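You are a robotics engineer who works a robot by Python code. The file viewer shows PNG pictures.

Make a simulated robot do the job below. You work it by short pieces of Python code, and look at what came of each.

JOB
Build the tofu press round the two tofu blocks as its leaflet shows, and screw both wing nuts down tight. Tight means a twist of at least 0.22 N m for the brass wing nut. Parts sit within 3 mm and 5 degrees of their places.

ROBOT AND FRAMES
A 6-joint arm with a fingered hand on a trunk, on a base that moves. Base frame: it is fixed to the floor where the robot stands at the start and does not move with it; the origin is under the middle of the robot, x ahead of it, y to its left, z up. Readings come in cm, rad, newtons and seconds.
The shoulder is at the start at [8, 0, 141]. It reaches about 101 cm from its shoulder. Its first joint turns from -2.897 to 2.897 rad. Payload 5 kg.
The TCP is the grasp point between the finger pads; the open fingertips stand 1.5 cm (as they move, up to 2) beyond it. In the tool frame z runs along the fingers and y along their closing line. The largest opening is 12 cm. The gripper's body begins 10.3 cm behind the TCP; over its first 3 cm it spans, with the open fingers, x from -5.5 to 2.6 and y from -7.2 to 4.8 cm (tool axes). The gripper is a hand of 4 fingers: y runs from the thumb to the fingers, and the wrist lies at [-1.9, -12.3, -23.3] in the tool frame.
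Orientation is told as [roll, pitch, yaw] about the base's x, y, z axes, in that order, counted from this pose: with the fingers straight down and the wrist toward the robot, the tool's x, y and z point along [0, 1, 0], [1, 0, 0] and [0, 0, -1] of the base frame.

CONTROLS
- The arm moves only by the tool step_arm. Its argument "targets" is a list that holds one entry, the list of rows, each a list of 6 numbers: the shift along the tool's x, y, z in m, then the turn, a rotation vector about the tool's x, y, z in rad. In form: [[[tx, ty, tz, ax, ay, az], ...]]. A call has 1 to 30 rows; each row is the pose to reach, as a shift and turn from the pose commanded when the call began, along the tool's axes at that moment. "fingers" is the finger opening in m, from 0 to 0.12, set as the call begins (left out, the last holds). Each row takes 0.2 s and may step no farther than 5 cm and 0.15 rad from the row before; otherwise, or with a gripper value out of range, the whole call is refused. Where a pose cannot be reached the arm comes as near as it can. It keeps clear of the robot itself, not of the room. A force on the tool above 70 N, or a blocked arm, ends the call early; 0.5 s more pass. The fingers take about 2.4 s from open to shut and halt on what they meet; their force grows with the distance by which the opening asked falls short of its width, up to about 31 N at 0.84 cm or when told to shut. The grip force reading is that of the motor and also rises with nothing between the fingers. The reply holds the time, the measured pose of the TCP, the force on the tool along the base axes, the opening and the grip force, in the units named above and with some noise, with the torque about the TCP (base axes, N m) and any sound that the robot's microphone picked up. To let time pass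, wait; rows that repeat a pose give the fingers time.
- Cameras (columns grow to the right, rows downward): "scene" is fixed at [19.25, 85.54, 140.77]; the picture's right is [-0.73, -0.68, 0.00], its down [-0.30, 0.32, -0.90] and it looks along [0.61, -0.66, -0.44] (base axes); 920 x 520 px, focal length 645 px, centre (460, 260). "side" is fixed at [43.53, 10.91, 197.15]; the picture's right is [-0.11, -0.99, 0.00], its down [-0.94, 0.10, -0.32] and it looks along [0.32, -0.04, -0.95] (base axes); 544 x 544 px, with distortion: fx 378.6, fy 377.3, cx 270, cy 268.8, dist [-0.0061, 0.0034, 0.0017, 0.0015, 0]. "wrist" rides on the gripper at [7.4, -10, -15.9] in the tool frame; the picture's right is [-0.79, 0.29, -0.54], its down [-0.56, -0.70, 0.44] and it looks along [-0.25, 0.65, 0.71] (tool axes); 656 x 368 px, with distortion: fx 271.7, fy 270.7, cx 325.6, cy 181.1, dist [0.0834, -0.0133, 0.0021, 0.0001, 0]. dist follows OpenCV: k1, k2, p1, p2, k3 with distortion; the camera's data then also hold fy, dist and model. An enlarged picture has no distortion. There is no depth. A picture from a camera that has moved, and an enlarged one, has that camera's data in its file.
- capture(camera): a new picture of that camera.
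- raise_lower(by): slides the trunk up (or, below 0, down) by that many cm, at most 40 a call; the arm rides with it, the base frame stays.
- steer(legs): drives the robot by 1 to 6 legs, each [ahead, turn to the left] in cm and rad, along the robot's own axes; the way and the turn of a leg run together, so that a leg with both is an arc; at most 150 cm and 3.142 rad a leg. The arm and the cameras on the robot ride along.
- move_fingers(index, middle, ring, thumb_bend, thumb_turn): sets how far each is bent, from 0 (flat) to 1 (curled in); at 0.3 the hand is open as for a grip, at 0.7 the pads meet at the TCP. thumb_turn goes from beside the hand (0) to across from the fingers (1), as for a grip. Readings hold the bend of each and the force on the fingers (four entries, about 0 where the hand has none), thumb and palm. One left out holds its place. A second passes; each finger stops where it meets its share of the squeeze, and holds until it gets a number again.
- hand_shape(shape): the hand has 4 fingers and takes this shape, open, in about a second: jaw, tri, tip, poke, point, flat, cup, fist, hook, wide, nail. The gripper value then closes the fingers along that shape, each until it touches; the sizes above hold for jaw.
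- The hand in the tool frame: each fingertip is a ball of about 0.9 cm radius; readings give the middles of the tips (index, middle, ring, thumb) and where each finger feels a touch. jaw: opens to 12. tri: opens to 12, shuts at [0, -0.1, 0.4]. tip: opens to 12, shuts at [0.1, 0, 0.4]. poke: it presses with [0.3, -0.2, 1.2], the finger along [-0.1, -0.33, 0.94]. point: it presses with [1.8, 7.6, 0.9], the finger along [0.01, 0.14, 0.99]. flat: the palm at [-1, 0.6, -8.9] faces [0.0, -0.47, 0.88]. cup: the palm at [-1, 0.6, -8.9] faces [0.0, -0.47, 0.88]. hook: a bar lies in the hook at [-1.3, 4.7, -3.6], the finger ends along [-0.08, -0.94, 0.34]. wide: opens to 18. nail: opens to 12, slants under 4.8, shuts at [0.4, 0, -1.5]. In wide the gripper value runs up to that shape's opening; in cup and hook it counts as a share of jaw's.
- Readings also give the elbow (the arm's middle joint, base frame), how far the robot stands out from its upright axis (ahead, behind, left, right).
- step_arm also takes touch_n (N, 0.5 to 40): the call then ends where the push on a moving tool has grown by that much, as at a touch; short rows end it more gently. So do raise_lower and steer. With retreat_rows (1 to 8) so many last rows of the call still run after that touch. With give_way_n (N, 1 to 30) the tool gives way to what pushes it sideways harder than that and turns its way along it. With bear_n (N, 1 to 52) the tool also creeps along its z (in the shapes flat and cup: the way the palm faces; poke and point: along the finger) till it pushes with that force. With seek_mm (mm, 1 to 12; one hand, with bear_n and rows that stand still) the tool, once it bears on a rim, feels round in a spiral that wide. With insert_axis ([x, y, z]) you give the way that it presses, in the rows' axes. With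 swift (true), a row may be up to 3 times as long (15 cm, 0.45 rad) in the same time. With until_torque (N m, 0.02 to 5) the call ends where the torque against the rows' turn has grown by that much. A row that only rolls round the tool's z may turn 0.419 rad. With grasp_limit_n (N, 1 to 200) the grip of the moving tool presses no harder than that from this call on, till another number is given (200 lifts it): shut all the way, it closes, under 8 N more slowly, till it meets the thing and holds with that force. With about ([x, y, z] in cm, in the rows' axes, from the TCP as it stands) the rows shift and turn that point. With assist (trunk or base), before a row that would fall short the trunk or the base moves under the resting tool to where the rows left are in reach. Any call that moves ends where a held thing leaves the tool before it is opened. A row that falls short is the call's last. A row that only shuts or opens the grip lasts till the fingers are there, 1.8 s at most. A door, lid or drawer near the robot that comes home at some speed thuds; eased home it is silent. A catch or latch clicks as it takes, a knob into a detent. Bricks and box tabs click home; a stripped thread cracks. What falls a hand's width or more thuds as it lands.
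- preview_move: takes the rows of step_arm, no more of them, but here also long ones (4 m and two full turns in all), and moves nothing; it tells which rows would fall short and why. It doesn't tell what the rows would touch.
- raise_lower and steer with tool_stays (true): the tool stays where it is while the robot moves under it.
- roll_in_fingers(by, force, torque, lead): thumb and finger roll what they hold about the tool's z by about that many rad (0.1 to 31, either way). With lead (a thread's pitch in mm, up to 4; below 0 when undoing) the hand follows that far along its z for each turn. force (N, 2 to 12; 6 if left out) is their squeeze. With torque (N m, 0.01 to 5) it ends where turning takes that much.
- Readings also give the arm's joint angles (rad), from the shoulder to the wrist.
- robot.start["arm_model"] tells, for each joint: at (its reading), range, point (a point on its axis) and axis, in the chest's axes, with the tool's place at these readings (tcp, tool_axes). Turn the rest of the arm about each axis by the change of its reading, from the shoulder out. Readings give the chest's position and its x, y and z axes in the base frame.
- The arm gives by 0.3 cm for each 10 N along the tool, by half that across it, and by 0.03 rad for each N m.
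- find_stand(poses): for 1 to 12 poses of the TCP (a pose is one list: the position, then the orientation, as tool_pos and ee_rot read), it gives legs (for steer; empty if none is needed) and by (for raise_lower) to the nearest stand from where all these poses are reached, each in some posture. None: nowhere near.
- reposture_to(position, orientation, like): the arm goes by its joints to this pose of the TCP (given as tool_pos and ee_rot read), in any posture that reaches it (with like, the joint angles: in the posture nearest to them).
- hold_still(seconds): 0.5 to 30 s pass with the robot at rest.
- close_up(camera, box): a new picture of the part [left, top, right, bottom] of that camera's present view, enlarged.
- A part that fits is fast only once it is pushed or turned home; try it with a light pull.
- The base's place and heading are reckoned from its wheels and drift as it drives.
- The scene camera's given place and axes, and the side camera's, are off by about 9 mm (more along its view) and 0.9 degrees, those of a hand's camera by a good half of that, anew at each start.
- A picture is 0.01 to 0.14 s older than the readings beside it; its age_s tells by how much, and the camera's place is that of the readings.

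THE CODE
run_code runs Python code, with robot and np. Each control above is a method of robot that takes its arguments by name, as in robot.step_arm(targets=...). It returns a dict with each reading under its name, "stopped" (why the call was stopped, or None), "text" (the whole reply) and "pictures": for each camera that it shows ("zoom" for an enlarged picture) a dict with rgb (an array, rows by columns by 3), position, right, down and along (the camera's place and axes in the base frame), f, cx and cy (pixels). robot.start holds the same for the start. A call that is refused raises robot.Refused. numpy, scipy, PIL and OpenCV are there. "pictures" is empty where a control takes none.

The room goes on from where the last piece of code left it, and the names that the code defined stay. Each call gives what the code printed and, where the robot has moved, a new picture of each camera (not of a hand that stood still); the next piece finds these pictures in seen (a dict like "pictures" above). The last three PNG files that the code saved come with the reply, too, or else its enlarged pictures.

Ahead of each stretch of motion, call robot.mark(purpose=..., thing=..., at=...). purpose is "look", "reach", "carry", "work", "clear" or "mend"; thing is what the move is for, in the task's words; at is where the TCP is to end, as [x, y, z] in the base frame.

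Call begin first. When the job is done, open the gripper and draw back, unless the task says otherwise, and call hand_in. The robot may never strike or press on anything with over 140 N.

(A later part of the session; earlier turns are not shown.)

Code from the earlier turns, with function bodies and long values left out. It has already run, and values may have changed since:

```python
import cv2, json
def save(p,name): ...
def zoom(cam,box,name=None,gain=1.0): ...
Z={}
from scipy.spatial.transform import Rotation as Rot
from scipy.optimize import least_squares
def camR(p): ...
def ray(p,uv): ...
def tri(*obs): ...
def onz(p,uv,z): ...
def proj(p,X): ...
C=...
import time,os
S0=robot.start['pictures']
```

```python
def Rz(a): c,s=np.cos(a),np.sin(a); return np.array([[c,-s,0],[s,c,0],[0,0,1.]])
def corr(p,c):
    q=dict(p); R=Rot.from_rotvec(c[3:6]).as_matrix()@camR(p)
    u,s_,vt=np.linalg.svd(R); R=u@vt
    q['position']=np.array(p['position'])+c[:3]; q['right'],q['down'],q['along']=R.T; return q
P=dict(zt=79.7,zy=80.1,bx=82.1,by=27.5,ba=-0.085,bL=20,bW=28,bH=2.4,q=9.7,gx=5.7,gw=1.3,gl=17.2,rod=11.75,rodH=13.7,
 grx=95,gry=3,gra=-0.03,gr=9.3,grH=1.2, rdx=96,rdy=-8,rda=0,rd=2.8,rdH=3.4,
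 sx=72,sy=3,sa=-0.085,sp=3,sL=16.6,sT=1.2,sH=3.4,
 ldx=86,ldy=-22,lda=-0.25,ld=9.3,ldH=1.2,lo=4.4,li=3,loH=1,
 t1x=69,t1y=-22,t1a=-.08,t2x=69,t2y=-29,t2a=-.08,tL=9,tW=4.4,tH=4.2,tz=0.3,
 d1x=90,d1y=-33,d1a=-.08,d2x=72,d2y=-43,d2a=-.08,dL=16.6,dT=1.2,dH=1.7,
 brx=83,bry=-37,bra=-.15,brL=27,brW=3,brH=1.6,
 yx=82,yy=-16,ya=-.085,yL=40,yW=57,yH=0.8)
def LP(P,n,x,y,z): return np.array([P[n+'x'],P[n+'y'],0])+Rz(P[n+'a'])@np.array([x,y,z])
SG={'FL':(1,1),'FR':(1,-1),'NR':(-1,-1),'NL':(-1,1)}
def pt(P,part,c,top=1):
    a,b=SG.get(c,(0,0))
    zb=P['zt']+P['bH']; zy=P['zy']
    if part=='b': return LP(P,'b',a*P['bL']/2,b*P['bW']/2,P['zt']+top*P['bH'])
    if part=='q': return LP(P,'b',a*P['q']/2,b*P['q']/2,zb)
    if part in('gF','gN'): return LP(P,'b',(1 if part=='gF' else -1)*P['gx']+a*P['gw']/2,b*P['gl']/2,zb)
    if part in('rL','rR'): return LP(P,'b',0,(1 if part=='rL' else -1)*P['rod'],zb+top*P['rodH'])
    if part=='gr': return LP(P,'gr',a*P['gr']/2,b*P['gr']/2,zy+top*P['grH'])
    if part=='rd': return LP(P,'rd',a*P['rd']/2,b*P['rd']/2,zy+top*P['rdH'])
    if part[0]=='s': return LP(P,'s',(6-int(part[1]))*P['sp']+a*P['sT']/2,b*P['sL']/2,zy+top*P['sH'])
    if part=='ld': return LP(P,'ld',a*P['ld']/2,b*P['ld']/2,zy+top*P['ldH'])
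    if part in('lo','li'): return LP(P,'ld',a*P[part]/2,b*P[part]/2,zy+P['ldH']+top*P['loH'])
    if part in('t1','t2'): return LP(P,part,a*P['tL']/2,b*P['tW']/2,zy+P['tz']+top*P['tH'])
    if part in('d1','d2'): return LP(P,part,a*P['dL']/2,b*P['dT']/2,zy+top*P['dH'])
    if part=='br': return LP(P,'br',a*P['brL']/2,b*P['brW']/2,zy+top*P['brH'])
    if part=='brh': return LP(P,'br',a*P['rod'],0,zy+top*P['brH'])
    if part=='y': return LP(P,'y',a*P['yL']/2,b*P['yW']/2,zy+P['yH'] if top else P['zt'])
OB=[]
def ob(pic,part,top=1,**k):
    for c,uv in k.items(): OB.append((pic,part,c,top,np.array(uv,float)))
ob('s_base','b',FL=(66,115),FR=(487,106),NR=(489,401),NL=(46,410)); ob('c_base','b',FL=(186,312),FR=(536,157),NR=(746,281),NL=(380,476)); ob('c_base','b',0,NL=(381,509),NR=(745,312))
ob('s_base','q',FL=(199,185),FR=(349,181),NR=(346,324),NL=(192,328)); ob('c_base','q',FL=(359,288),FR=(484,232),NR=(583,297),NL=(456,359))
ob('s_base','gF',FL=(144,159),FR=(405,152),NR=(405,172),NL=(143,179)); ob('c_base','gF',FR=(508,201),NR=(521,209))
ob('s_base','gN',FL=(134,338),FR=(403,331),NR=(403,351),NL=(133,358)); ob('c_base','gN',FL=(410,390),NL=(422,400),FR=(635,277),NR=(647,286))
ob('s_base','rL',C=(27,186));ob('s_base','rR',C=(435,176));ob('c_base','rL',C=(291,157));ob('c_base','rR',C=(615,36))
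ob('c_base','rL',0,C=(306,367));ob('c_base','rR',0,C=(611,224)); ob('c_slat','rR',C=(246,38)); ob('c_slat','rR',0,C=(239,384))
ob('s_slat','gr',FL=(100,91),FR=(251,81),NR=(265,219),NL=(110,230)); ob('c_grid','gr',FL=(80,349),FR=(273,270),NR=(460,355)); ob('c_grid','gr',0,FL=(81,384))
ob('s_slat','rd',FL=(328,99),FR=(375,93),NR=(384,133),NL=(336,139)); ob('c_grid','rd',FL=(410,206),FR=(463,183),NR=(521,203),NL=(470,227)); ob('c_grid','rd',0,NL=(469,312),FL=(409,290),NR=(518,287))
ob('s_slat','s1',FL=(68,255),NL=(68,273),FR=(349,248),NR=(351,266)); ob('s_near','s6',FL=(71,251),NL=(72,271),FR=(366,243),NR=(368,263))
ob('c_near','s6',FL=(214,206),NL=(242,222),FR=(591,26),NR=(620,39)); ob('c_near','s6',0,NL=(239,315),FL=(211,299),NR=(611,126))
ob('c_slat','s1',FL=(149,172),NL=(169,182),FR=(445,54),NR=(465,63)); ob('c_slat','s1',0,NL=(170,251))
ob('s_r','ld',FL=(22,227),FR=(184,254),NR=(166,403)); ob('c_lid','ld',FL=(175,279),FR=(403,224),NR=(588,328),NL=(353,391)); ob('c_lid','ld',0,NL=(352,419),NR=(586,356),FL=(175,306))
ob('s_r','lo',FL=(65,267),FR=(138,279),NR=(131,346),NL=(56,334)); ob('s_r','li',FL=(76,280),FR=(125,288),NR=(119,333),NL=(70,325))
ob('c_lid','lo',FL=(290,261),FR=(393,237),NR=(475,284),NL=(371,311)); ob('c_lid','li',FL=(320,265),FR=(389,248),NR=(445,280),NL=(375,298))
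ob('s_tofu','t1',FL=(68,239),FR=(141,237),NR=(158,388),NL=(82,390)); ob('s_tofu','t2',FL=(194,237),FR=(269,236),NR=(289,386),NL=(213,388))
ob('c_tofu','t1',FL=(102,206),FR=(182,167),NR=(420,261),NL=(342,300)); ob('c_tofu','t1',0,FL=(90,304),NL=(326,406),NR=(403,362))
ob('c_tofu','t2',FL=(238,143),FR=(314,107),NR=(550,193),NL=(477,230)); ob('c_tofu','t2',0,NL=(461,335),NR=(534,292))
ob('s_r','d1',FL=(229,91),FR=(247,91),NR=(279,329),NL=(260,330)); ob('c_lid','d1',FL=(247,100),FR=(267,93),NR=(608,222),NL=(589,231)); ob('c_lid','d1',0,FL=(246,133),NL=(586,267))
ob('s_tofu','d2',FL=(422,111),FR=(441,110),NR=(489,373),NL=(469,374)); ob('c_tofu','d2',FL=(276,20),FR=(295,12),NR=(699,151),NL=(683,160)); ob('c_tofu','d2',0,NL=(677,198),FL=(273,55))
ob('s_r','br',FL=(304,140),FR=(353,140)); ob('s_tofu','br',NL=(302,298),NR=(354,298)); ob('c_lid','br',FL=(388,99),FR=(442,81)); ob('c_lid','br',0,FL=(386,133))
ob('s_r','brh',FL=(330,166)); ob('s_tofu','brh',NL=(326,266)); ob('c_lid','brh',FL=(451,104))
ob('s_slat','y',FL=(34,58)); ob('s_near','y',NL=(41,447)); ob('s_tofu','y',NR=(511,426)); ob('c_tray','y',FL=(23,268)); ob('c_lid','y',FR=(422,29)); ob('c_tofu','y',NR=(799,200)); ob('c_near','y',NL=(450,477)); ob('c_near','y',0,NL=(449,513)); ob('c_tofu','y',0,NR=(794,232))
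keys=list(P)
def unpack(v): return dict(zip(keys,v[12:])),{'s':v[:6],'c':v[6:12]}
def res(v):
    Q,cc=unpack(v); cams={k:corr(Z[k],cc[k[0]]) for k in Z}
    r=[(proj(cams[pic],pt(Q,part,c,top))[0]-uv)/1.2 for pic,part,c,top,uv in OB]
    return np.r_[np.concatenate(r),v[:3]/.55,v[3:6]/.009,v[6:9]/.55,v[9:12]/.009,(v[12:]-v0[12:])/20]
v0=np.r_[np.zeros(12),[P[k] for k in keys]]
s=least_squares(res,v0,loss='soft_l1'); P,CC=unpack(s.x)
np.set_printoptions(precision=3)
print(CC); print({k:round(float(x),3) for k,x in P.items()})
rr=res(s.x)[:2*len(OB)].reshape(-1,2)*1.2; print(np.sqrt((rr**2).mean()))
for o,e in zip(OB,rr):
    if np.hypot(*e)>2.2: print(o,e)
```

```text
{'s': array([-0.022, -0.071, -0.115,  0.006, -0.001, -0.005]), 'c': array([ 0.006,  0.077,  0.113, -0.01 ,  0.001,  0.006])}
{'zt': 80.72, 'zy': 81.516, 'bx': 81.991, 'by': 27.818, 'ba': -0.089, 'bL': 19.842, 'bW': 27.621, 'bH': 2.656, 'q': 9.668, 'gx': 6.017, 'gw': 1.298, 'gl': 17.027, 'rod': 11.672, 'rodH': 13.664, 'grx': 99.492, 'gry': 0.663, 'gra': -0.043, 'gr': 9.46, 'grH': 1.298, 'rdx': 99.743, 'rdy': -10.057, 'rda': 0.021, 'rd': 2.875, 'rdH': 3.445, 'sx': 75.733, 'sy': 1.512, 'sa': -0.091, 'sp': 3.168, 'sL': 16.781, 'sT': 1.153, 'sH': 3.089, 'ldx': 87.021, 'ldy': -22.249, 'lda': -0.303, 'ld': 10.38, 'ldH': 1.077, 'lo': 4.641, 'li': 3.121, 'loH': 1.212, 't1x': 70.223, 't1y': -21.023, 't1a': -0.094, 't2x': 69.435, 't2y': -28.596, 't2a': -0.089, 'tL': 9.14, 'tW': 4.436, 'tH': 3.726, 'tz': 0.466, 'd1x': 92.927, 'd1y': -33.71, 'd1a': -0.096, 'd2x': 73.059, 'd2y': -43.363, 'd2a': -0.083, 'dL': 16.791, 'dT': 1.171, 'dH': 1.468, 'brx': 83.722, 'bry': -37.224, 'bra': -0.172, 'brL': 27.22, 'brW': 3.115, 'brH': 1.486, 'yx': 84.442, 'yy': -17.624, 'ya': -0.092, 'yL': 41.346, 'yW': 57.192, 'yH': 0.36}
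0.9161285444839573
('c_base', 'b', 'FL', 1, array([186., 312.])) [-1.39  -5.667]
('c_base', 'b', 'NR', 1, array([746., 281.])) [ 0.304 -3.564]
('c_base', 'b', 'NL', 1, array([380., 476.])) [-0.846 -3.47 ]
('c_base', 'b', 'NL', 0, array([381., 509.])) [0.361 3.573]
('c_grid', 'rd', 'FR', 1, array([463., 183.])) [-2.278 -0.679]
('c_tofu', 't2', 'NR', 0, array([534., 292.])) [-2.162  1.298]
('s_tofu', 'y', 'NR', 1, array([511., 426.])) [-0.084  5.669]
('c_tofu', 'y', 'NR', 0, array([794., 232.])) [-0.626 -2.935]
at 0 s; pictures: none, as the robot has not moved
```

```python
def cam(p,which): return corr(p,CC[which])
pz=cam(zoom('side',[220,300,520,544]),'s')
for n,uv,z in [('foot1',(241,314),0),('foot2',(280,211),0),('seatL',(278,280),42),('tableleg',(282,160),0),('baseF',(165,328),8),('baseR',(295,480),8),('baseFR',(250,380),8),('baseL',(36,455),8),('bin',(318,205),8)]: print(n,onz(pz,uv,z))
sd=cam(S0['side'],'s')
for uv in [(38,337),(250,334),(450,328),(422,172)]: print('table',onz(sd,uv,80.7))
AM=robot.start['arm_model']
A_at=np.array(AM['at']);A_rng=np.array(AM['range']);A_pt=np.array(AM['point']);A_ax=np.array(AM['axis']);A_tcp=np.array(AM['tcp']);A_R=np.array(AM['tool_axes']).T
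# sign check of axes
print(AM['axis'],AM['point'])
for i in range(3):
    r=robot.capture(camera='wrist'); print({k:r.get(k) for k in ('t','tool_pos','ee_rot')}, r['pictures']['wrist']['position'],r['pictures']['wrist']['along'])
print(r.keys())
zoom('scene',[740,20,920,200],'a.png',1.0)
zoom('side',[440,300,544,430],'b.png',1.0)
zoom('scene',[400,300,920,520],'c.png',1.6)
```

```text
foot1 [ 29.065 -26.503   0.   ]
foot2 [ 54.173 -42.217   0.   ]
seatL [ 37.883 -27.596  42.   ]
tableleg [ 68.062 -45.649   0.   ]
baseF [28.583 -5.193  8.   ]
baseR [ -8.082 -30.996   8.   ]
baseFR [ 14.359 -24.402   8.   ]
baseL [ 4.081 29.925  8.   ]
bin [ 54.116 -50.494   8.   ]
table [69.236 80.577 80.7  ]
table [62.634 15.532 80.7  ]
table [ 57.462 -45.655  80.7  ]
table [112.969 -50.709  80.7  ]
[[0.0001, -0.0001, -1.0], [-0.8346, -0.5508, 0.0], [0.0, 0.0, 0.0], [-0.8346, -0.5508, 0.0], [0.3477, -0.5268, 0.7757], [-0.4613, -0.8163, -0.3476], [0.6019, -0.0001, -0.7986]] [[7.99, 0.02, 10.51], [7.99, 0.02, 0.01], [11.19, -4.83, -10.73], [20.54, -19.0, -33.95], [25.98, -27.23, -27.96], [34.01, -39.41, -10.03], [38.22, -39.41, -15.62]]
{'t': None, 'tool_pos': None, 'ee_rot': None} [ 36.33 -30.14 123.52] [ 0.653 -0.251 -0.714]
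{'t': None, 'tool_pos': None, 'ee_rot': None} [ 36.33 -30.14 123.52] [ 0.653 -0.251 -0.714]
{'t': None, 'tool_pos': None, 'ee_rot': None} [ 36.33 -30.14 123.52] [ 0.653 -0.251 -0.714]
dict_keys(['stopped', 'text', 'taken', 'pictures'])
at 0 s; pictures: a.png, b.png, c.png
```

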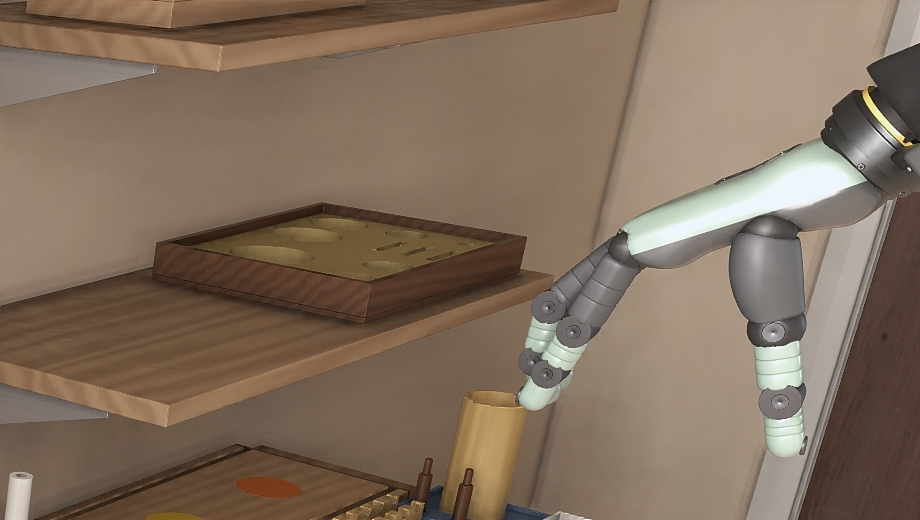

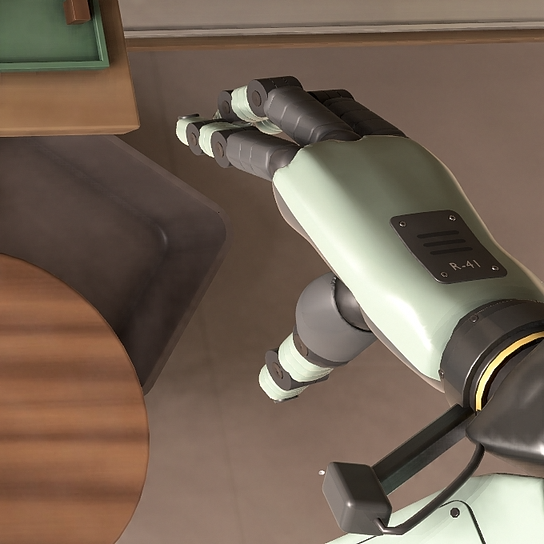

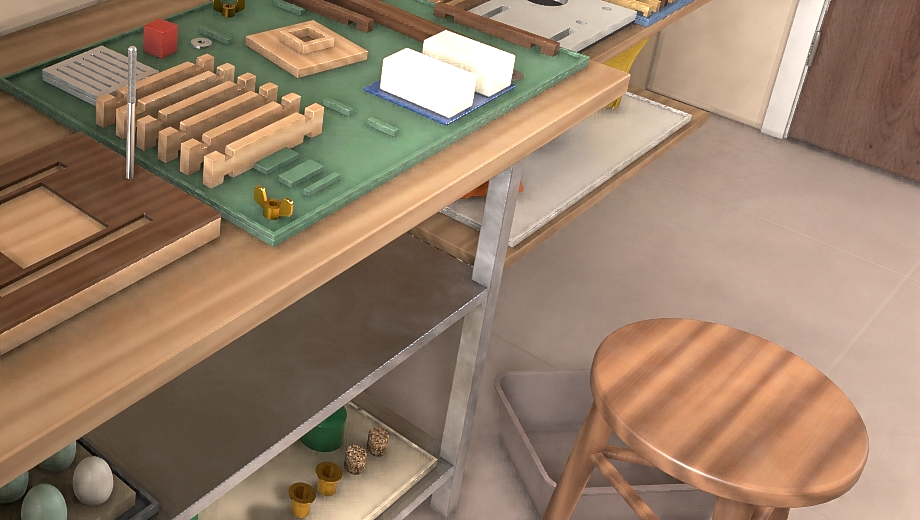

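```python
sc=cam(S0['scene'],'c')
print('shelf1',tri((sd,(463,225)),(sc,(657,158))),tri((sd,(453,142)),(sc,(564,135))))
print('shelf2',tri((sd,(517,160)),(sc,(671,32))),tri((sd,(502,72)),(sc,(571,24))))
R0=np.array([[0,1,0],[1,0,0],[0,0,-1.]]).T
def Rrpy(r): return Rot.from_euler('xyz',r).as_matrix()@R0
def rpy(R): return Rot.from_matrix(R@R0.T).as_euler('xyz')
JI=[0,1,3,4,5,6]
def fk(q):
    R=np.eye(3);t=np.zeros(3);pts=[];axs=[]
    for i in JI:
        pts.append(R@A_pt[i]+t);axs.append(R@A_ax[i])
        Ri=Rot.from_rotvec(A_ax[i]/np.linalg.norm(A_ax[i])*(q[i]-A_at[i])).as_matrix()
        t=t+R@(A_pt[i]-Ri@A_pt[i]);R=R@Ri
    return R@A_tcp+t,R@A_R,np.array(pts),np.array(axs)
def ik(p,R,chest,head,q0,it=60):
    H=Rz(head);p=H.T@(np.array(p)-chest);R=H.T@R;q=np.array(q0,float)
    for k in range(it):
        x,Rr,pts,axs=fk(q);e=np.r_[p-x,30*Rot.from_matrix(R@Rr.T).as_rotvec()]
        if np.linalg.norm(e)<1e-2:break
        J=np.r_[np.cross(axs,x-pts).T,30*axs.T]
        dq=np.linalg.solve(J.T@J+1.0*np.eye(6),J.T@e);m=np.abs(dq).max()
        q[JI]+=dq*min(1,0.3/m);q=np.clip(q,A_rng[:,0],A_rng[:,1])
    return q,np.linalg.norm(e),H@pts[2]+chest
def ikpath(p0,R0_,p1,R1,chest,head,q,n=8):
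    for s_ in np.linspace(0,1,n+1)[1:]:
        R=Rot.from_rotvec(s_*Rot.from_matrix(R1@R0_.T).as_rotvec()).as_matrix()@R0_
        q,e,el=ik(np.array(p0)*(1-s_)+s_*np.array(p1),R,chest,head,q)
    return q,e,el
h=np.pi/2;a=-.089
poses={'grid':([99.5,.7,83],h+a),'ctr90':([82,27.8,85],h+a),'ctr-90':([82,27.8,85],-h+a),'ctr0':([82,27.8,86],a),'tofu2':([69.4,-28.6,84],a),'s6':([75.7,1.5,83],h+a),'s6-':([75.7,1.5,83],-h+a),'s1':([91.5,0,83],h+a),'s1-':([91.5,0,83],-h+a),
'd1':([93,-33.7,82],a),'d2':([73,-43.4,82],a),'lid':([87,-22,84],-.3),'red':([99.7,-10,84],0),'tube1':([98.5,-45,90],-.6),'bar':([83.7,-37,83],h-.17),'bar-':([83.7,-37,83],-h-.17),'bar0':([83.7,-37,83],-.17),'nut1':([100,-25,83],-.4),'nut2':([67,9,83],h),'rL':([83,39.4,97],0.5),'rR':([81,16.2,97],0),'rR+':([81,16.2,97],1.6),'rR-':([81,16.2,97],-1.6),'rLup':([83,39.4,106],0.5)}
for st in [(28,11,128,-.15),(28,11,135,-.15)]:
    ch=np.array(st[:3]);print(st)
    pm=np.array([80,5,100.]);qm,e,el=ik(pm,Rrpy([0,0,0]),ch,st[3],[0,.6,0,1.5,0,-1.5,0])
    for k,(p,y) in poses.items():
        q,e,el=ikpath(pm,Rrpy([0,0,0]),p,Rrpy([0,0,y]),ch,st[3],qm)
        print(f'{k:8s}',q[JI].round(2),round(e,2),el.round(0))
```

```text
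shelf1 (array([ 83.934, -48.9  ,  98.   ]), np.float64(0.03446870568507719)) (array([113.223, -54.595,  96.671]), np.float64(0.12622034314872121))
shelf2 (array([ 85.962, -48.934, 125.279]), np.float64(0.9839081609737067)) (array([113.298, -54.243, 124.103]), np.float64(0.32146576000985394))
(28, 11, 128, -0.15)
grid     [ 0.17  0.88  0.85  0.65 -1.83 -1.67] 0.0 [ 68.  -1. 105.]
ctr90    [-0.27  0.35  1.86  0.69 -1.96 -1.01] 0.0 [53. 12. 91.]
ctr-90   [-0.77  0.53  1.61 -0.79 -2.01  1.74] 17.2 [55. 24. 95.]
ctr0     [-0.62  0.17  2.17 -0.33 -1.76  0.4 ] 0.0 [45. 15. 89.]
tofu2    [ 0.93  0.28  1.93  0.54 -1.79 -0.75] 0.0 [43. -3. 90.]
s6       [ 0.34  0.31  1.89  0.83 -2.01 -1.44] 11.07 [50.  2. 90.]
s6-      [-0.26  0.16  2.09 -0.82 -2.01  1.25] 7.95 [46. 11. 88.]
s1       [ 0.23  0.64  1.29  0.7  -2.01 -1.57] 0.95 [62. -0. 98.]
s1-      [-0.2   0.5   1.55 -0.73 -2.01  1.37] 0.77 [59. 11. 94.]
d1       [ 0.63  0.7   1.15  0.4  -1.35 -0.68] 0.01 [ 57. -11.  99.]
d2       [ 0.99  0.6   1.33  0.55 -1.58 -0.95] 0.01 [ 47. -14.  97.]
lid      [ 0.51  0.38  1.78  0.21 -1.55 -0.3 ] 0.0 [51. -2. 92.]
red      [ 0.25  0.53  1.52  0.24 -1.45 -0.35] 0.0 [58.  0. 95.]
tube1    [ 0.62  1.05  0.71  0.11 -1.12 -0.18] 0.01 [ 63. -16. 111.]
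bar      [ 0.74  1.25  0.11  0.46 -1.77 -2.31] 3.95 [ 60. -20. 113.]
bar-     [ 0.47  0.6   1.37 -0.57 -1.64  0.98] 0.0 [57. -5. 97.]
bar0     [ 0.77  0.59  1.39  0.43 -1.49 -0.68] 0.0 [ 51. -11.  96.]
nut1     [ 0.4   0.65  1.28  0.09 -1.29 -0.15] 0.0 [60. -5. 98.]
nut2     [ 0.26  0.1   2.2   0.9  -2.01 -1.34] 13.93 [43.  7. 88.]
rL       [-0.68  0.47  2.11 -0.02 -1.94  0.02] 0.0 [55. 21. 94.]
rR       [-0.28  0.32  2.43 -0.09 -2.01  0.06] 3.8 [52. 12. 91.]
rR+      [-0.    0.57  1.96  1.01 -2.01 -0.93] 14.45 [61.  6. 96.]
rR-      [-0.61  0.59  1.98 -1.22 -2.01  1.02] 21.2 [59. 21. 96.]
rLup     [-0.68  0.67  2.14 -0.02 -2.01  0.01] 6.45 [60. 24. 99.]
(28, 11, 135, -0.15)
grid     [ 0.17  0.9   0.59  0.63 -1.65 -1.81] 0.0 [ 69.  -1. 113.]
ctr90    [-0.27  0.28  1.74  0.65 -1.81 -1.13] 0.0 [51. 12. 97.]
ctr-90   [-0.75  0.46  1.48 -0.66 -2.01  1.91] 10.72 [ 54.  22. 100.]
ctr0     [-0.62  0.07  2.05 -0.33 -1.56  0.47] 0.0 [42. 13. 95.]
tofu2    [ 0.93  0.21  1.81  0.53 -1.62 -0.85] 0.0 [42. -1. 96.]
s6       [ 0.32  0.23  1.76  0.72 -2.01 -1.61] 4.85 [47.  4. 96.]
s6-      [-0.26  0.08  1.95 -0.73 -2.01  1.43] 1.57 [43. 11. 95.]
s1       [ 0.23  0.61  1.14  0.65 -1.89 -1.69] 0.01 [ 61.   0. 104.]
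s1-      [-0.2   0.45  1.42 -0.68 -1.89  1.49] 0.01 [ 57.  11. 100.]
d1       [ 0.63  0.68  0.98  0.43 -1.18 -0.76] 0.0 [ 56. -10. 106.]
d2       [ 0.99  0.57  1.18  0.56 -1.42 -1.04] 0.0 [ 46. -13. 103.]
lid      [ 0.51  0.31  1.66  0.22 -1.37 -0.34] 0.0 [49. -0. 97.]
red      [ 0.25  0.48  1.39  0.25 -1.28 -0.4 ] 0.0 [ 56.   1. 101.]
tube1    [ 0.62  1.07  0.45  0.13 -0.89 -0.22] 0.01 [ 63. -16. 119.]
bar      [ 0.74  1.06  0.33  0.45 -1.8  -2.29] 5.91 [ 61. -21. 124.]
bar-     [ 0.47  0.56  1.23 -0.57 -1.49  1.08] 0.0 [ 56.  -5. 103.]
bar0     [ 0.77  0.55  1.25  0.44 -1.32 -0.76] 0.01 [ 51. -10. 102.]
nut1     [ 0.4   0.62  1.13  0.1  -1.11 -0.16] 0.01 [ 59.  -4. 104.]
nut2     [ 0.23 -0.    2.06  0.75 -2.01 -1.55] 6.75 [39.  8. 94.]
rL       [-0.68  0.34  2.05 -0.02 -1.75  0.02] 0.0 [51. 19. 98.]
rR       [-0.28  0.15  2.36 -0.08 -1.86  0.08] 0.0 [46. 11. 95.]
rR+      [-0.02  0.44  1.91  0.87 -2.01 -1.13] 9.73 [ 57.   7. 100.]
rR-      [-0.59  0.45  1.93 -0.99 -2.01  1.28] 17.45 [ 55.  19. 100.]
rLup     [-0.68  0.51  2.12 -0.02 -1.99  0.02] 0.0 [ 56.  22. 101.]
at 0 s; pictures: none, as the robot has not moved
```

```python
def feas(p,R,ch,head):
    d=np.array(p)-ch; az=np.arctan2(d[1],d[0])-head
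    best=None
    y=np.arctan2(R[1,1],R[0,1])-head-az
    y=(y+np.pi)%(2*np.pi)-np.pi
    q,e,el=ik(p,R,ch,head,[-az,.6,0,1.3,.4*np.sin(y),-1.5,-y*.9],40)
    mg=min((q-A_rng[:,0])[JI].min(),(A_rng[:,1]-q)[JI].min())
    return e<.05 and mg>.06 and q[3]>.3,q,el
for st in [(22,9,-.15),(26,11,-.15),(30,12,-.15)]:
    print(st)
    for k,(p,y) in poses.items():
        ok=[z for z in range(116,157,4) if feas(p,Rrpy([0,0,y]),np.array([st[0],st[1],z]),st[2])[0]]
        print(f'  {k:7s}',(ok[0],ok[-1]) if ok else None,end=';')
    print()
```

```text
(22, 9, -0.15)
  grid    (116, 120);  ctr90   (128, 156);  ctr-90  (144, 152);  ctr0    (120, 156);  tofu2   (120, 156);  s6      (140, 156);  s6-     (140, 156);  s1      (128, 140);  s1-     (132, 148);  d1      (116, 140);  d2      (116, 148);  lid     (116, 156);  red     (116, 148);  tube1   (116, 120);  bar     None;  bar-    (116, 144);  bar0    (116, 148);  nut1    (116, 140);  nut2    (144, 156);  rL      (124, 156);  rR      (132, 156);  rR+     (148, 156);  rR-     (156, 156);  rLup    (132, 156);
(26, 11, -0.15)
  grid    (120, 132);  ctr90   (128, 156);  ctr-90  (148, 156);  ctr0    (124, 156);  tofu2   (120, 156);  s6      (144, 156);  s6-     (140, 156);  s1      (132, 144);  s1-     (132, 152);  d1      (116, 140);  d2      (116, 148);  lid     (116, 156);  red     (116, 152);  tube1   (116, 128);  bar     None;  bar-    (116, 148);  bar0    (116, 148);  nut1    (116, 144);  nut2    (144, 156);  rL      (128, 156);  rR      (132, 156);  rR+     (152, 156);  rR-     None;  rLup    (136, 156);
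(30, 12, -0.15)
  grid    (128, 140);  ctr90   (132, 156);  ctr-90  (152, 156);  ctr0    (124, 156);  tofu2   (124, 156);  s6      (148, 156);  s6-     (140, 156);  s1      (136, 152);  s1-     (136, 156);  d1      (116, 144);  d2      (116, 148);  lid     (116, 156);  red     (116, 156);  tube1   (116, 136);  bar     None;  bar-    (116, 152);  bar0    (116, 152);  nut1    (116, 148);  nut2    (148, 156);  rL      (132, 156);  rR      (136, 156);  rR+     (152, 156);  rR-     None;  rLup    (140, 156);
at 0 s; pictures: none, as the robot has not moved
```

```python
src=r'''
import numpy as np, cv2
from scipy.ndimage import map_coordinates
def rect(cx,cy,lx,ly,z):
    p=[(cx+lx/2,cy+ly/2,z),(cx+lx/2,cy-ly/2,z),(cx-lx/2,cy-ly/2,z),(cx-lx/2,cy+ly/2,z)]
    return [(p[i],p[(i+1)%4]) for i in range(4)]
def boxe(cx,cy,lx,ly,z0,z1,bottom=True):
    a,b=rect(cx,cy,lx,ly,z0),rect(cx,cy,lx,ly,z1)
    return b+[(a[i][0],b[i][0]) for i in range(4)]+(a if bottom else [])
def sol(cx,cy,lx,ly,z0,z1): return ((cx-lx/2,cy-ly/2,z0),(cx+lx/2,cy+ly/2,z1))
def circ(cx,cy,r,z,n=16):
    t=np.linspace(0,2*np.pi,n+1);r=r*(1+(np.pi/n)**2/3);p=[(cx+r*np.cos(a),cy+r*np.sin(a),z) for a in t]
    return [(p[i],p[i+1]) for i in range(n)]
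def cyl(cx,cy,r,z0,z1,c):
    d=np.array([c[0]-cx,c[1]-cy]);d/=np.linalg.norm(d);n=np.array([-d[1],d[0]])*r
    return [((cx+s*n[0],cy+s*n[1],z0),(cx+s*n[0],cy+s*n[1],z1)) for s in(1,-1)]
def csol(cx,cy,r,z0,z1): return [sol(cx,cy,1.41*r,1.41*r,z0,z1),sol(cx,cy,1.85*r,.76*r,z0,z1),sol(cx,cy,.76*r,1.85*r,z0,z1)]
def prism(prof,T):
    E=[];n=len(prof)
    for i in range(n):
        a,b=prof[i],prof[(i+1)%n]
        for s in(1,-1):E.append(((s*T/2,a[0],a[1]),(s*T/2,b[0],b[1])))
        E.append(((T/2,a[0],a[1]),(-T/2,a[0],a[1])))
    return E
def geom(kind,D,c):
    g=D
    if kind=='base':  # origin on the top face
        E=rect(0,0,g['bL'],g['bW'],0)+rect(0,0,g['bL'],g['bW'],-g['bH'])+rect(0,0,g['q'],g['q'],0)+rect(0,0,g['q'],g['q'],-g['qD'])
        S=[sol(0,0,g['bL'],g['bW'],-g['bH'],-g['qD'])]
        for s in(1,-1):
            E+=rect(s*g['gx'],0,g['gw'],g['gl'],0)+rect(s*g['gx'],0,g['gw'],g['gl'],-g['qD'])
            E+=cyl(0,s*g['rod'],g['rodR'],.3,g['rodH']-.3,c)+circ(0,s*g['rod'],g['rodR']*.72,g['rodH'],8)
            S+=csol(0,s*g['rod'],g['rodR'],0,g['rodH'])
            for x0,x1,y0,y1 in[(g['q']/2,g['gx']-g['gw']/2,-g['bW']/2,g['bW']/2),(g['gx']+g['gw']/2,g['bL']/2,-g['bW']/2,g['bW']/2)]:
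                S.append(sol(s*(x0+x1)/2,0,x1-x0,y1-y0,-g['qD'],0))
            S.append(sol(0,s*(g['q']+g['bW'])/4,g['q'],(g['bW']-g['q'])/2,-g['qD'],0))
            S.append(sol(0,s*(g['gl']+g['bW'])/4,g['bL'],(g['bW']-g['gl'])/2,-g['qD'],0))
        return E,S
    if kind=='grid': return boxe(0,0,g['gr'],g['gr'],0,g['grH']),[sol(0,0,g['gr'],g['gr'],0,g['grH'])]
    if kind=='red': return boxe(0,0,g['rd'],g['rd'],0,g['rdH']),[sol(0,0,g['rd'],g['rd'],0,g['rdH'])]
    if kind=='tofu': return boxe(0,0,g['tL'],g['tW'],0,g['tH']),[sol(0,0,g['tL'],g['tW'],0,g['tH'])]
    if kind in('slat','dark'):  # long along y
        L,T,a,b,d=g['sL']/2,g['sT'],g['gx']-g['nw']/2,g['gx']+g['nw']/2,g['nd']
        H=g['sH'] if kind=='slat' else g['dH']
        prof=[(-L,0),(-b,0),(-b,d),(-a,d),(-a,0),(a,0),(a,d),(b,d),(b,0),(L,0),(L,H)]
        if kind=='slat':prof+=[(b,H),(b,H-d),(a,H-d),(a,H),(-a,H),(-a,H-d),(-b,H-d),(-b,H)]
        prof+=[(-L,H)]
        S=[sol(0,0,T,2*a,0,H),sol(0,0,T,2*L,d,H-d if kind=='slat' else H)]+[sol(0,s*(L+b)/2,T,L-b,0,H) for s in(1,-1)]
        return prism(prof,T),S
    if kind=='lid':
        h,k=g['ldH'],g['ldH']+g['loH'];w=(g['lo']-g['li'])/2;m=(g['lo']+g['li'])/4
        return boxe(0,0,g['ld'],g['ld'],0,h)+boxe(0,0,g['lo'],g['lo'],h,k)+rect(0,0,g['li'],g['li'],k),[sol(0,0,g['ld'],g['ld'],0,h)]+[sol(s*m,0,w,g['lo'],h,k) for s in(1,-1)]+[sol(0,s*m,g['lo'],w,h,k) for s in(1,-1)]
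    if kind=='bar':
        return boxe(0,0,g['brW'],g['brL'],0,g['brH'])+circ(0,g['rod'],g['brR'],g['brH'],10)+circ(0,-g['rod'],g['brR'],g['brH'],10),[sol(0,0,g['brW'],g['brL'],0,g['brH'])]
    if kind=='tube':
        return circ(0,0,g['tuR'],g['tuH'])+circ(0,0,g['tur'],g['tuH'],10)+circ(0,0,g['tuR'],0)+cyl(0,0,g['tuR'],0,g['tuH'],c),csol(0,0,g['tuR'],0,g['tuH'])
    if kind=='washer':
        return circ(0,0,g['waR'],g['waH'])+circ(0,0,g['war'],g['waH'],10)+circ(0,0,g['waR'],0),csol(0,0,g['waR'],0,g['waH'])
    if kind=='nut':
        return circ(0,0,g['nuR'],g['nuH'])+circ(0,0,g['nur'],g['nuH'],10)+circ(0,0,g['nuR'],0)+cyl(0,0,g['nuR'],0,g['nuH'],c),csol(0,0,g['nuR'],0,g['nuH'])+[sol(s*1.4,0,1.3,.4,.3,2.3) for s in(1,-1)]
    if kind=='tray':
        return rect(0,0,g['yL'],g['yW'],g['yH']),[]
    if kind=='plate':
        return rect(0,0,g['plL'],g['plW'],g['tz']),[]
def blocked(X,c,solids,eps=.03):
    out=np.zeros(len(X),bool)
    for R,t,S in solids:
        if not len(S):continue
        S=np.array(S);x=(X-t)@R;d=(c-t)@R-x;d=np.where(np.abs(d)<1e-9,1e-9,d)
        t0=(S[None,:,0]+eps-x[:,None])/d[:,None];t1=(S[None,:,1]-eps-x[:,None])/d[:,None]
        lo=np.minimum(t0,t1).max(2);hi=np.maximum(t0,t1).min(2)
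        out|=((hi>np.maximum(lo,0))&(lo<1)).any(1)
    return out
def findedge(img,uv,nrm,Rr,tw=2):
    tg=np.c_[-nrm[:,1],nrm[:,0]];s=np.arange(-Rr-2,Rr+2.01,.5);acc=0
    for k in np.arange(-tw,tw+1):
        p=uv[:,None]+nrm[:,None]*s[None,:,None]+k*tg[:,None]
        acc=acc+cv2.remap(img,p[...,0].astype(np.float32),p[...,1].astype(np.float32),cv2.INTER_LINEAR,borderMode=cv2.BORDER_REPLICATE)
    acc/=(2*tw+1);g=np.linalg.norm(acc[:,4:]-acc[:,:-4],axis=2);s=s[2:-2]
    w=g*np.exp(-.5*(s/(Rr*.8))**2);w[:,[0,-1]]=0;i=w.argmax(1);i=np.clip(i,1,len(s)-2);n=np.arange(len(i))
    a,b,c=g[n,i-1],g[n,i],g[n,i+1];den=a-2*b+c;o=np.clip(np.where(den<-1e-6,.5*(a-c)/np.minimum(den,-1e-6),0),-1,1)
    return s[i]+o*.5,np.where((b>=a*.97)&(b>=c*.97),b,0)
'''
open('vis.py','w').write(src); exec(src)
def tiles(c,box,w,hh):
    out=[];nx=int(np.ceil((box[2]-box[0])/w));ny=int(np.ceil((box[3]-box[1])/hh))
    for x in np.linspace(box[0],box[2]-w,nx):
        for y in np.linspace(box[1],box[3]-hh,ny):
            p=robot.close_up(camera=c,box=[int(x),int(y),int(x)+w,int(y)+hh])['pictures']['zoom'];p=dict(p);p['cam']=c;out.append(p)
    return out
T0=tiles('side',[152,188,450,324],91,91)+tiles('scene',[300,250,530,440],154,87)+tiles('scene',[395,170,740,370],154,87)
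W0=tiles('wrist',[60,0,400,240],180,101)
print(len(T0),len(W0),W0[0]['f'],W0[0]['rgb'].shape,T0[0]['f'])
save(W0[3],'a.png')
```

```text
23 6 1017.3 (373, 656, 3) 2248.1
at 0 s; pictures: a.png
```

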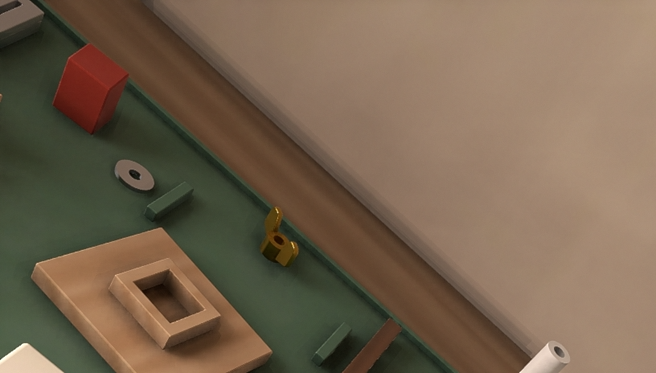

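```python
src2=r'''
def pose_of(X,n):
    z=X[n+'.z']+(X[TIE[n]] if n in TIE else 0)
    R=Rot.from_euler('zyx',[X[n+'.a'],X[n+'.ry'],X[n+'.rx']]).as_matrix() if (X[n+'.rx'] or X[n+'.ry']) else Rz(X[n+'.a'])
    return R,np.array([X[n+'.x'],X[n+'.y'],z])
def camof(X,p):
    c=p['cam'];v=np.array([X[f'{c}.{i}'] for i in range(6)])
    if c!='wrist':return corr(p,v)
    R=camR(p);q=corr(p,np.r_[R@v[:3],R@v[3:]])
    if 'off' in p:
        o=np.array([X.get(f"{p['off']}.{i}",0) for i in range(6)]);Rm=Rot.from_rotvec(o[3:]).as_matrix();c0=np.array(p.get('offc',q['position']))
        q=corr(q,np.r_[Rm@(q['position']-c0)+c0+o[:3]-q['position'],o[3:]])
    return q
def addpart(n,kind,x,y,z=0,a=0,tie=None):
    KIND[n]=kind;X.update({n+'.x':x,n+'.y':y,n+'.z':z,n+'.a':a,n+'.rx':0.,n+'.ry':0.})
    if tie:TIE[n]=tie
    else:TIE.pop(n,None)
def edges_w(X,n,c):
    R,t=pose_of(X,n);E,S=geom(KIND[n],X,(c-t)@R);return np.array(E,float)@R.T+t,(R,t,S)
def samples(X,p,parts,occ,step=9):
    q=camof(X,p);c=q['position'];G={n:edges_w(X,n,c) for n in set(parts)|set(occ)};sols=[g[1] for g in G.values()];H,W=p['rgb'].shape[:2];out=[]
    for n in parts:
        E=G[n][0]
        if ((E.reshape(-1,3)-c)@q['along']).min()<1:continue
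        a,b=proj(q,E[:,0]),proj(q,E[:,1]);L=np.linalg.norm(b-a,axis=1);k=np.clip((L/step).astype(int),1,400)
        ei=np.repeat(np.arange(len(E)),k);t=np.concatenate([(np.arange(m)+.5)/m for m in k])
        Pw=E[ei,0]*(1-t[:,None])+E[ei,1]*t[:,None];uv=proj(q,Pw)
        ok=(uv[:,0]>8)&(uv[:,0]<W-8)&(uv[:,1]>8)&(uv[:,1]<H-8)&(L[ei]>2)
        if not ok.any():continue
        ok[ok]=~blocked(Pw[ok],c,sols)
        if 'mask' in p and ok.any(): ok[ok]=p['mask'][uv[ok,1].astype(int),uv[ok,0].astype(int)]==0
        if 'tips' in p and ok.any(): ok[ok]=~handblock(Pw[ok],c,p)
        if not ok.any():continue
        d=proj(q,Pw[ok]+.01*(E[ei[ok],1]-E[ei[ok],0]))-uv[ok];d/=np.linalg.norm(d,axis=1)[:,None]
        out.append(dict(p=p,n=n,ei=ei[ok],t=t[ok],uv=uv[ok],nrm=np.c_[-d[:,1],d[:,0]]))
    return out
def gres(X,g,q=None):
    q=q or camof(X,g['p']);E=edges_w(X,g['n'],q['position'])[0];t=g['t'][:,None]
    return ((proj(q,E[g['ei'],0]*(1-t)+E[g['ei'],1]*t)-g['m'])*g['nrm']).sum(1)
DIMS={'base':'bL bW bH q qD gx gw gl rod rodR rodH','grid':'gr grH','red':'rd rdH','tofu':'tL tW tH','slat':'sL sT sH gx nw nd','dark':'sL sT dH gx nw nd','lid':'ld ldH lo li loH','bar':'brL brW brH brR rod','tube':'tuR tur tuH','washer':'waR war waH','nut':'nuR nur nuH','tray':'yL yW yH','plate':'plL plW tz'}
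def depends(k,g):
    h=k.split('.')[0]
    return h==g['n'] or h==g['p']['cam'] or h==g['p'].get('off') or k==TIE.get(g['n']) or k in DIMS[KIND[g['n']]].split()
def fit(X,pics,parts,free,Rs=(8,5,3,3),prior={},occ=None,thr=5,step=9,verb=True,extra=None):
    X0=dict(X);occ=list(KIND) if occ is None else occ
    for Rr in Rs:
        G=[]
        for p in pics:
            if 'img' not in p:p['img']=cv2.GaussianBlur((255*(p['rgb']/255.)**.7).astype(np.float32),(0,0),.7)
            for g in samples(X,p,[n for n in parts if n not in p.get('skip',())],[n for n in occ if n not in p.get('skip',())],step):
                s,w=findedge(p['img'],g['uv']-PIXOFF,g['nrm'],Rr);ok=w>thr
                if ok.sum()<1:continue
                g['m']=g['uv']+g['nrm']*s[:,None];g['w']=np.minimum(1,w/20)*p.get('wt',1)
                for k in('ei','t','uv','nrm','m','w'):g[k]=g[k][ok]
                G.append(g)
        off=np.cumsum([0]+[len(g['t']) for g in G]);w0=np.concatenate([g['w'] for g in G])
        r=np.concatenate([gres(X,g) for g in G]);J=np.zeros((len(r),len(free)))
        for j,k in enumerate(free):
            Y=dict(X);Y[k]+=1e-4
            for i,g in enumerate(G):
                if depends(k,g):J[off[i]:off[i+1],j]=(gres(Y,g)-r[off[i]:off[i+1]])/1e-4
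        mu=np.array([prior.get(k,(X0[k],0))[0]-X[k] for k in free]);sg=np.array([prior.get(k,(0,.1 if k.split('.')[-1] in('a','rx','ry') else 1.))[1] for k in free])
        A0=np.diag(1/sg**2);b0=mu/sg**2
        if extra:
            e=extra(X);Je=np.array([(extra({**X,k:X[k]+1e-4})-e)/1e-4 for k in free]).T;A0=A0+Je.T@Je;b0=b0-Je.T@e
        d=np.zeros(len(free))
        for it in range(15):
            e=r+J@d;sc=max(.7,Rr/3*.85**it);w=w0/(1+(e/sc)**2)*.15
            A=(J.T*w)@J+A0;d=np.linalg.solve(A,-(J.T*w)@r+b0)
        for k,x in zip(free,d):X[k]+=float(x)
        e=r+J@d
    sd=np.sqrt(np.diag(np.linalg.inv(A)))
    if verb:print('n',len(e),'med',round(np.median(np.abs(e)),2),'inl',round((np.abs(e)<1.5).mean(),2))
    return dict(zip(free,sd))
def overlay(X,p,parts=None,name=None,gain=1.2,occ=None,step=5):
    im=np.clip(p['rgb']*gain,0,255).astype(np.uint8).copy()
    for g in samples(X,p,parts or list(KIND),list(KIND) if occ is None else occ,step):
        for u,v in g['uv']-PIXOFF:cv2.circle(im,(int(u*8),int(v*8)),5,(0,255,255),-1,cv2.LINE_AA,3)
    if name:save(im,name)
    return im
def show(X,keys,sd=None):
    print('  '.join(f"{k}={X[k]:.3f}"+(f"±{sd[k]:.3f}" if sd and k in sd else '') for k in keys))
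'''
open('vis2.py','w').write(src2); exec(src2)
PIXOFF=0.5
KIND={};TIE={};X={k:float(P[k]) for k in 'zy bL bW bH q gx gw gl rod rodH gr grH rd rdH sL sT sH ld ldH lo li loH tL tW tH tz dH brL brW brH yL yW yH'.split()}
X.update(qD=.45,rodR=.39,nw=1.3,nd=.78,brR=.47,tuR=.85,tur=.45,tuH=9,waR=1.25,war=.44,waH=.25,nuR=.85,nur=.4,nuH=1.2,plL=10,plW=14)
for i in range(6): X[f'side.{i}']=CC['s'][i];X[f'scene.{i}']=CC['c'][i];X[f'wrist.{i}']=0.
addpart('base','base',P['bx'],P['by'],P['zt']+P['bH'],P['ba'])
addpart('grid','grid',P['grx'],P['gry'],0,P['gra'],'zy');addpart('red','red',P['rdx'],P['rdy'],0,P['rda'],'zy');addpart('lid','lid',P['ldx'],P['ldy'],0,P['lda'],'zy')
for i in range(1,7):
    c=LP(P,'s',(6-i)*P['sp'],0,0);addpart(f's{i}','slat',c[0],c[1],0,P['sa'],'zy')
for n in('t1','t2'):addpart(n,'tofu',P[n+'x'],P[n+'y'],P['tz'],P[n+'a'],'zy')
for n in('d1','d2'):addpart(n,'dark',P[n+'x'],P[n+'y'],0,P[n+'a']+h,'zy')
addpart('bar','bar',P['brx'],P['bry'],0,P['bra']+h,'zy');addpart('tray','tray',P['yx'],P['yy'],0,P['ya'],'zy')
def T2(a,ua,b,ub): return tri((cam(Z[a],'s'),ua),(cam(Z[b],'c'),ub))
for n,k,o in [('u1','tube',('s_r',(434,58),'c_r',(184,33))),('u2','tube',('s_r',(450,145),'c_r',(265,58))),('w1','washer',('s_slat',(438,163),'c_grid',(596,258))),('w2','washer',('s_tofu',(317,374),'c_tofu',(540,258))),('n1','nut',('s_r',(92,116),'c_grid',(685,142))),('n2','nut',('s_near',(93,395),'c_near',(446,365)))]:
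    c,e=T2(*o);print(n,c,c[2]-P['zy'],e);addpart(n,k,c[0],c[1],0,0,'zy')
X['n1.a']=0.9
camk=[f'{c}.{i}' for c in('side','scene') for i in range(6)]
CP={f'{c}.{i}':(0,.55 if i<3 else .009) for c in('side','scene') for i in range(6)}
CP.update({f'wrist.{i}':(0,.3 if i<3 else .005) for i in range(6)})
alld=sorted(set(' '.join(DIMS[k] for k in set(KIND.values())).split()))
posek=[f'{n}.{k}' for n in KIND for k in('x','y','a') if not(k=='a' and KIND[n] in('tube','washer','nut'))]+['base.z','zy','t1.z','t2.z']
t=time.time();sd_=fit(X,T0,list(KIND),camk+alld+posek,Rs=(7,5,4,3),prior=CP);print(time.time()-t)
show(X,camk);show(X,alld);show(X,posek)
overlay(X,T0[2],name='a.png');overlay(X,T0[12],name='b.png');_=overlay(X,T0[18],name='c.png')
```

```text
u1 [ 98.037 -43.676  91.067] 9.550767838829472 0.01310681725948973
u2 [ 92.133 -43.192  91.051] 9.534938797357682 0.01613329222025482
w1 [ 97.548 -15.182  81.791] 0.2748137590586026 0.003927595628604628
w2 [ 65.962 -33.668  81.703] 0.18723791332242 0.05140360853698799
n1 [100.794 -24.775  82.64 ] 1.1241655014028709 0.013830436197684565
n2 [69.051  9.511 82.725] 1.2096949185207109 0.0029892518026567094
n 14943 med 0.21 inl 0.97
16.841163396835327
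side.0=0.024  side.1=-0.020  side.2=-0.086  side.3=0.005  side.4=-0.001  side.5=-0.004  scene.0=0.017  scene.1=0.100  scene.2=0.078  scene.3=-0.011  scene.4=0.002  scene.5=0.006
bH=2.455  bL=19.775  bW=27.701  brH=1.494  brL=27.225  brR=0.501  brW=3.177  dH=1.523  gl=16.961  gr=9.520  grH=1.279  gw=1.294  gx=6.029  ld=10.444  ldH=1.082  li=3.130  lo=4.635  loH=1.204  nd=0.805  nuH=1.151  nuR=0.893  nur=0.421  nw=1.335  q=9.654  qD=0.398  rd=2.892  rdH=3.443  rod=11.667  rodH=13.714  rodR=0.377  sH=3.091  sL=16.753  sT=1.191  tH=3.749  tL=9.104  tW=4.415  tuH=9.107  tuR=0.926  tur=0.594  waH=0.267  waR=1.297  war=0.432  yH=0.405  yL=41.041  yW=57.337
base.x=81.961  base.y=27.822  base.a=-0.090  grid.x=99.544  grid.y=0.631  grid.a=-0.042  red.x=99.766  red.y=-10.074  red.a=0.034  lid.x=87.038  lid.y=-22.284  lid.a=-0.308  s1.x=91.496  s1.y=0.063  s1.a=-0.091  s2.x=88.347  s2.y=0.352  s2.a=-0.091  s3.x=85.198  s3.y=0.641  s3.a=-0.091  s4.x=82.047  s4.y=0.930  s4.a=-0.091  s5.x=78.895  s5.y=1.216  s5.a=-0.091  s6.x=75.750  s6.y=1.495  s6.a=-0.091  t1.x=70.235  t1.y=-21.053  t1.a=-0.091  t2.x=69.446  t2.y=-28.628  t2.a=-0.091  d1.x=92.932  d1.y=-33.728  d1.a=1.479  d2.x=73.090  d2.y=-43.386  d2.a=1.496  bar.x=83.751  bar.y=-37.245  bar.a=1.398  tray.x=84.274  tray.y=-17.638  tray.a=-0.092  u1.x=98.008  u1.y=-43.691  u2.x=92.087  u2.y=-43.139  w1.x=97.502  w1.y=-15.185  w2.x=66.015  w2.y=-33.671  n1.x=100.728  n1.y=-24.735  n2.x=69.067  n2.y=9.432  base.z=83.405  zy=81.510  t1.z=0.460  t2.z=0.475
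at 0 s; pictures: a.png, b.png, c.png
```

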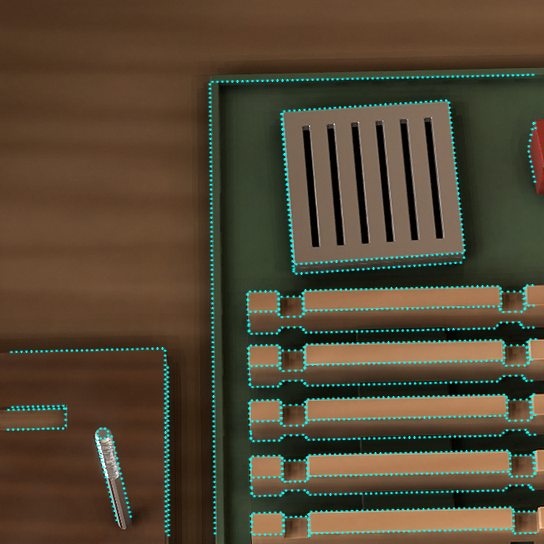

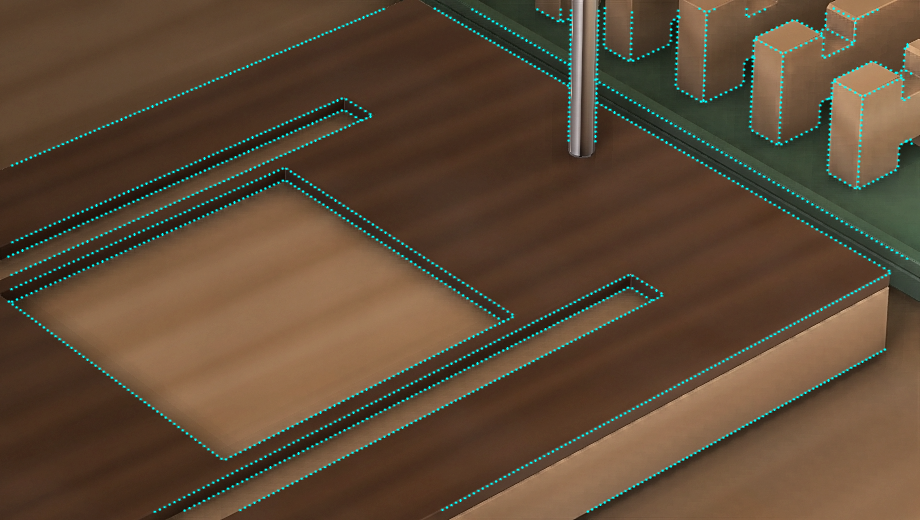

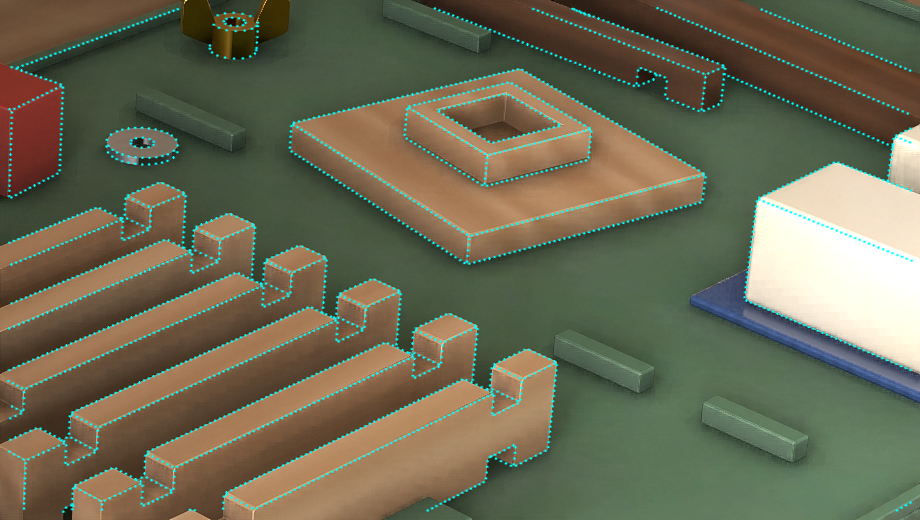

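```python
X['tuH']=9.55;X['tur']=.45;X['tuR']=.87
for n,c in(('u1',(98.04,-43.68)),('u2',(92.13,-43.19))):X[n+'.x'],X[n+'.y']=c
fit(X,T0,['u1','u2'],['tuH','tur','tuR','u1.x','u1.y','u2.x','u2.y'],Rs=(4,3,3));show(X,['tuH','tur','tuR','u1.x','u1.y','u2.x','u2.y'])
wk=[f'wrist.{i}' for i in range(6)]
w0=dict(S0['wrist'],cam='wrist')
for p in W0:p['cam']='wrist'
fit(X,[w0],['lid','t1','t2','red','s6','s5','bar','d1','tray'],wk,Rs=(8,5,3,2),prior=CP,step=4);show(X,wk)
fit(X,W0,list(KIND),wk,Rs=(6,4,3),prior=CP);show(X,wk)
_=overlay(X,W0[2],name='a.png',gain=1)
def drive(legs,s=(0,0,0),n=20):
    x,y,t=s;o=[]
    for L,A in legs:
        for i in range(n):
            t+=A/n/2;x+=L/n*np.cos(t);y+=L/n*np.sin(t);t+=A/n/2;o.append((x,y,t))
    return np.array(o)
s=least_squares(lambda v:drive([(v[0],v[1]),(v[2],-v[1]-.1)])[-1,:2]-[28,11] if 0 else np.r_[drive([(v[0],v[1]),(v[2],-v[1]-.1)])[-1,:2]-[28,11],v[0]-v[2]],[15,.7,15]);print(s.x)
path=drive([(s.x[0],s.x[1]),(s.x[2],-s.x[1]-.1)]);print('stool foot gap',np.hypot(path[:,0]-29,path[:,1]+26.5).min())
for x,y,t in path[::5]: print((np.array([x,y,0])+Rz(t)@[54,-37,106]).round(0),end=' ')
```

```text
n 380 med 0.19 inl 1.0
tuH=9.571  tur=0.453  tuR=0.928  u1.x=98.022  u1.y=-43.714  u2.x=92.111  u2.y=-43.180
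n 408 med 0.47 inl 0.99
wrist.0=-0.165  wrist.1=-0.425  wrist.2=0.271  wrist.3=0.007  wrist.4=-0.005  wrist.5=-0.003
n 1820 med 0.25 inl 0.97
wrist.0=-0.366  wrist.1=-0.427  wrist.2=0.891  wrist.3=0.009  wrist.4=-0.005  wrist.5=0.005
[15.508  0.798 15.508]
stool foot gap 34.8905210009431
[ 56. -35. 106.] [ 66. -23. 106.] [ 73.  -9. 106.] [ 77.   6. 106.] [ 79.  16. 106.] [ 83.   4. 106.] [ 84.  -9. 106.] [ 82. -22. 106.]
at 0 s; pictures: a.png
```

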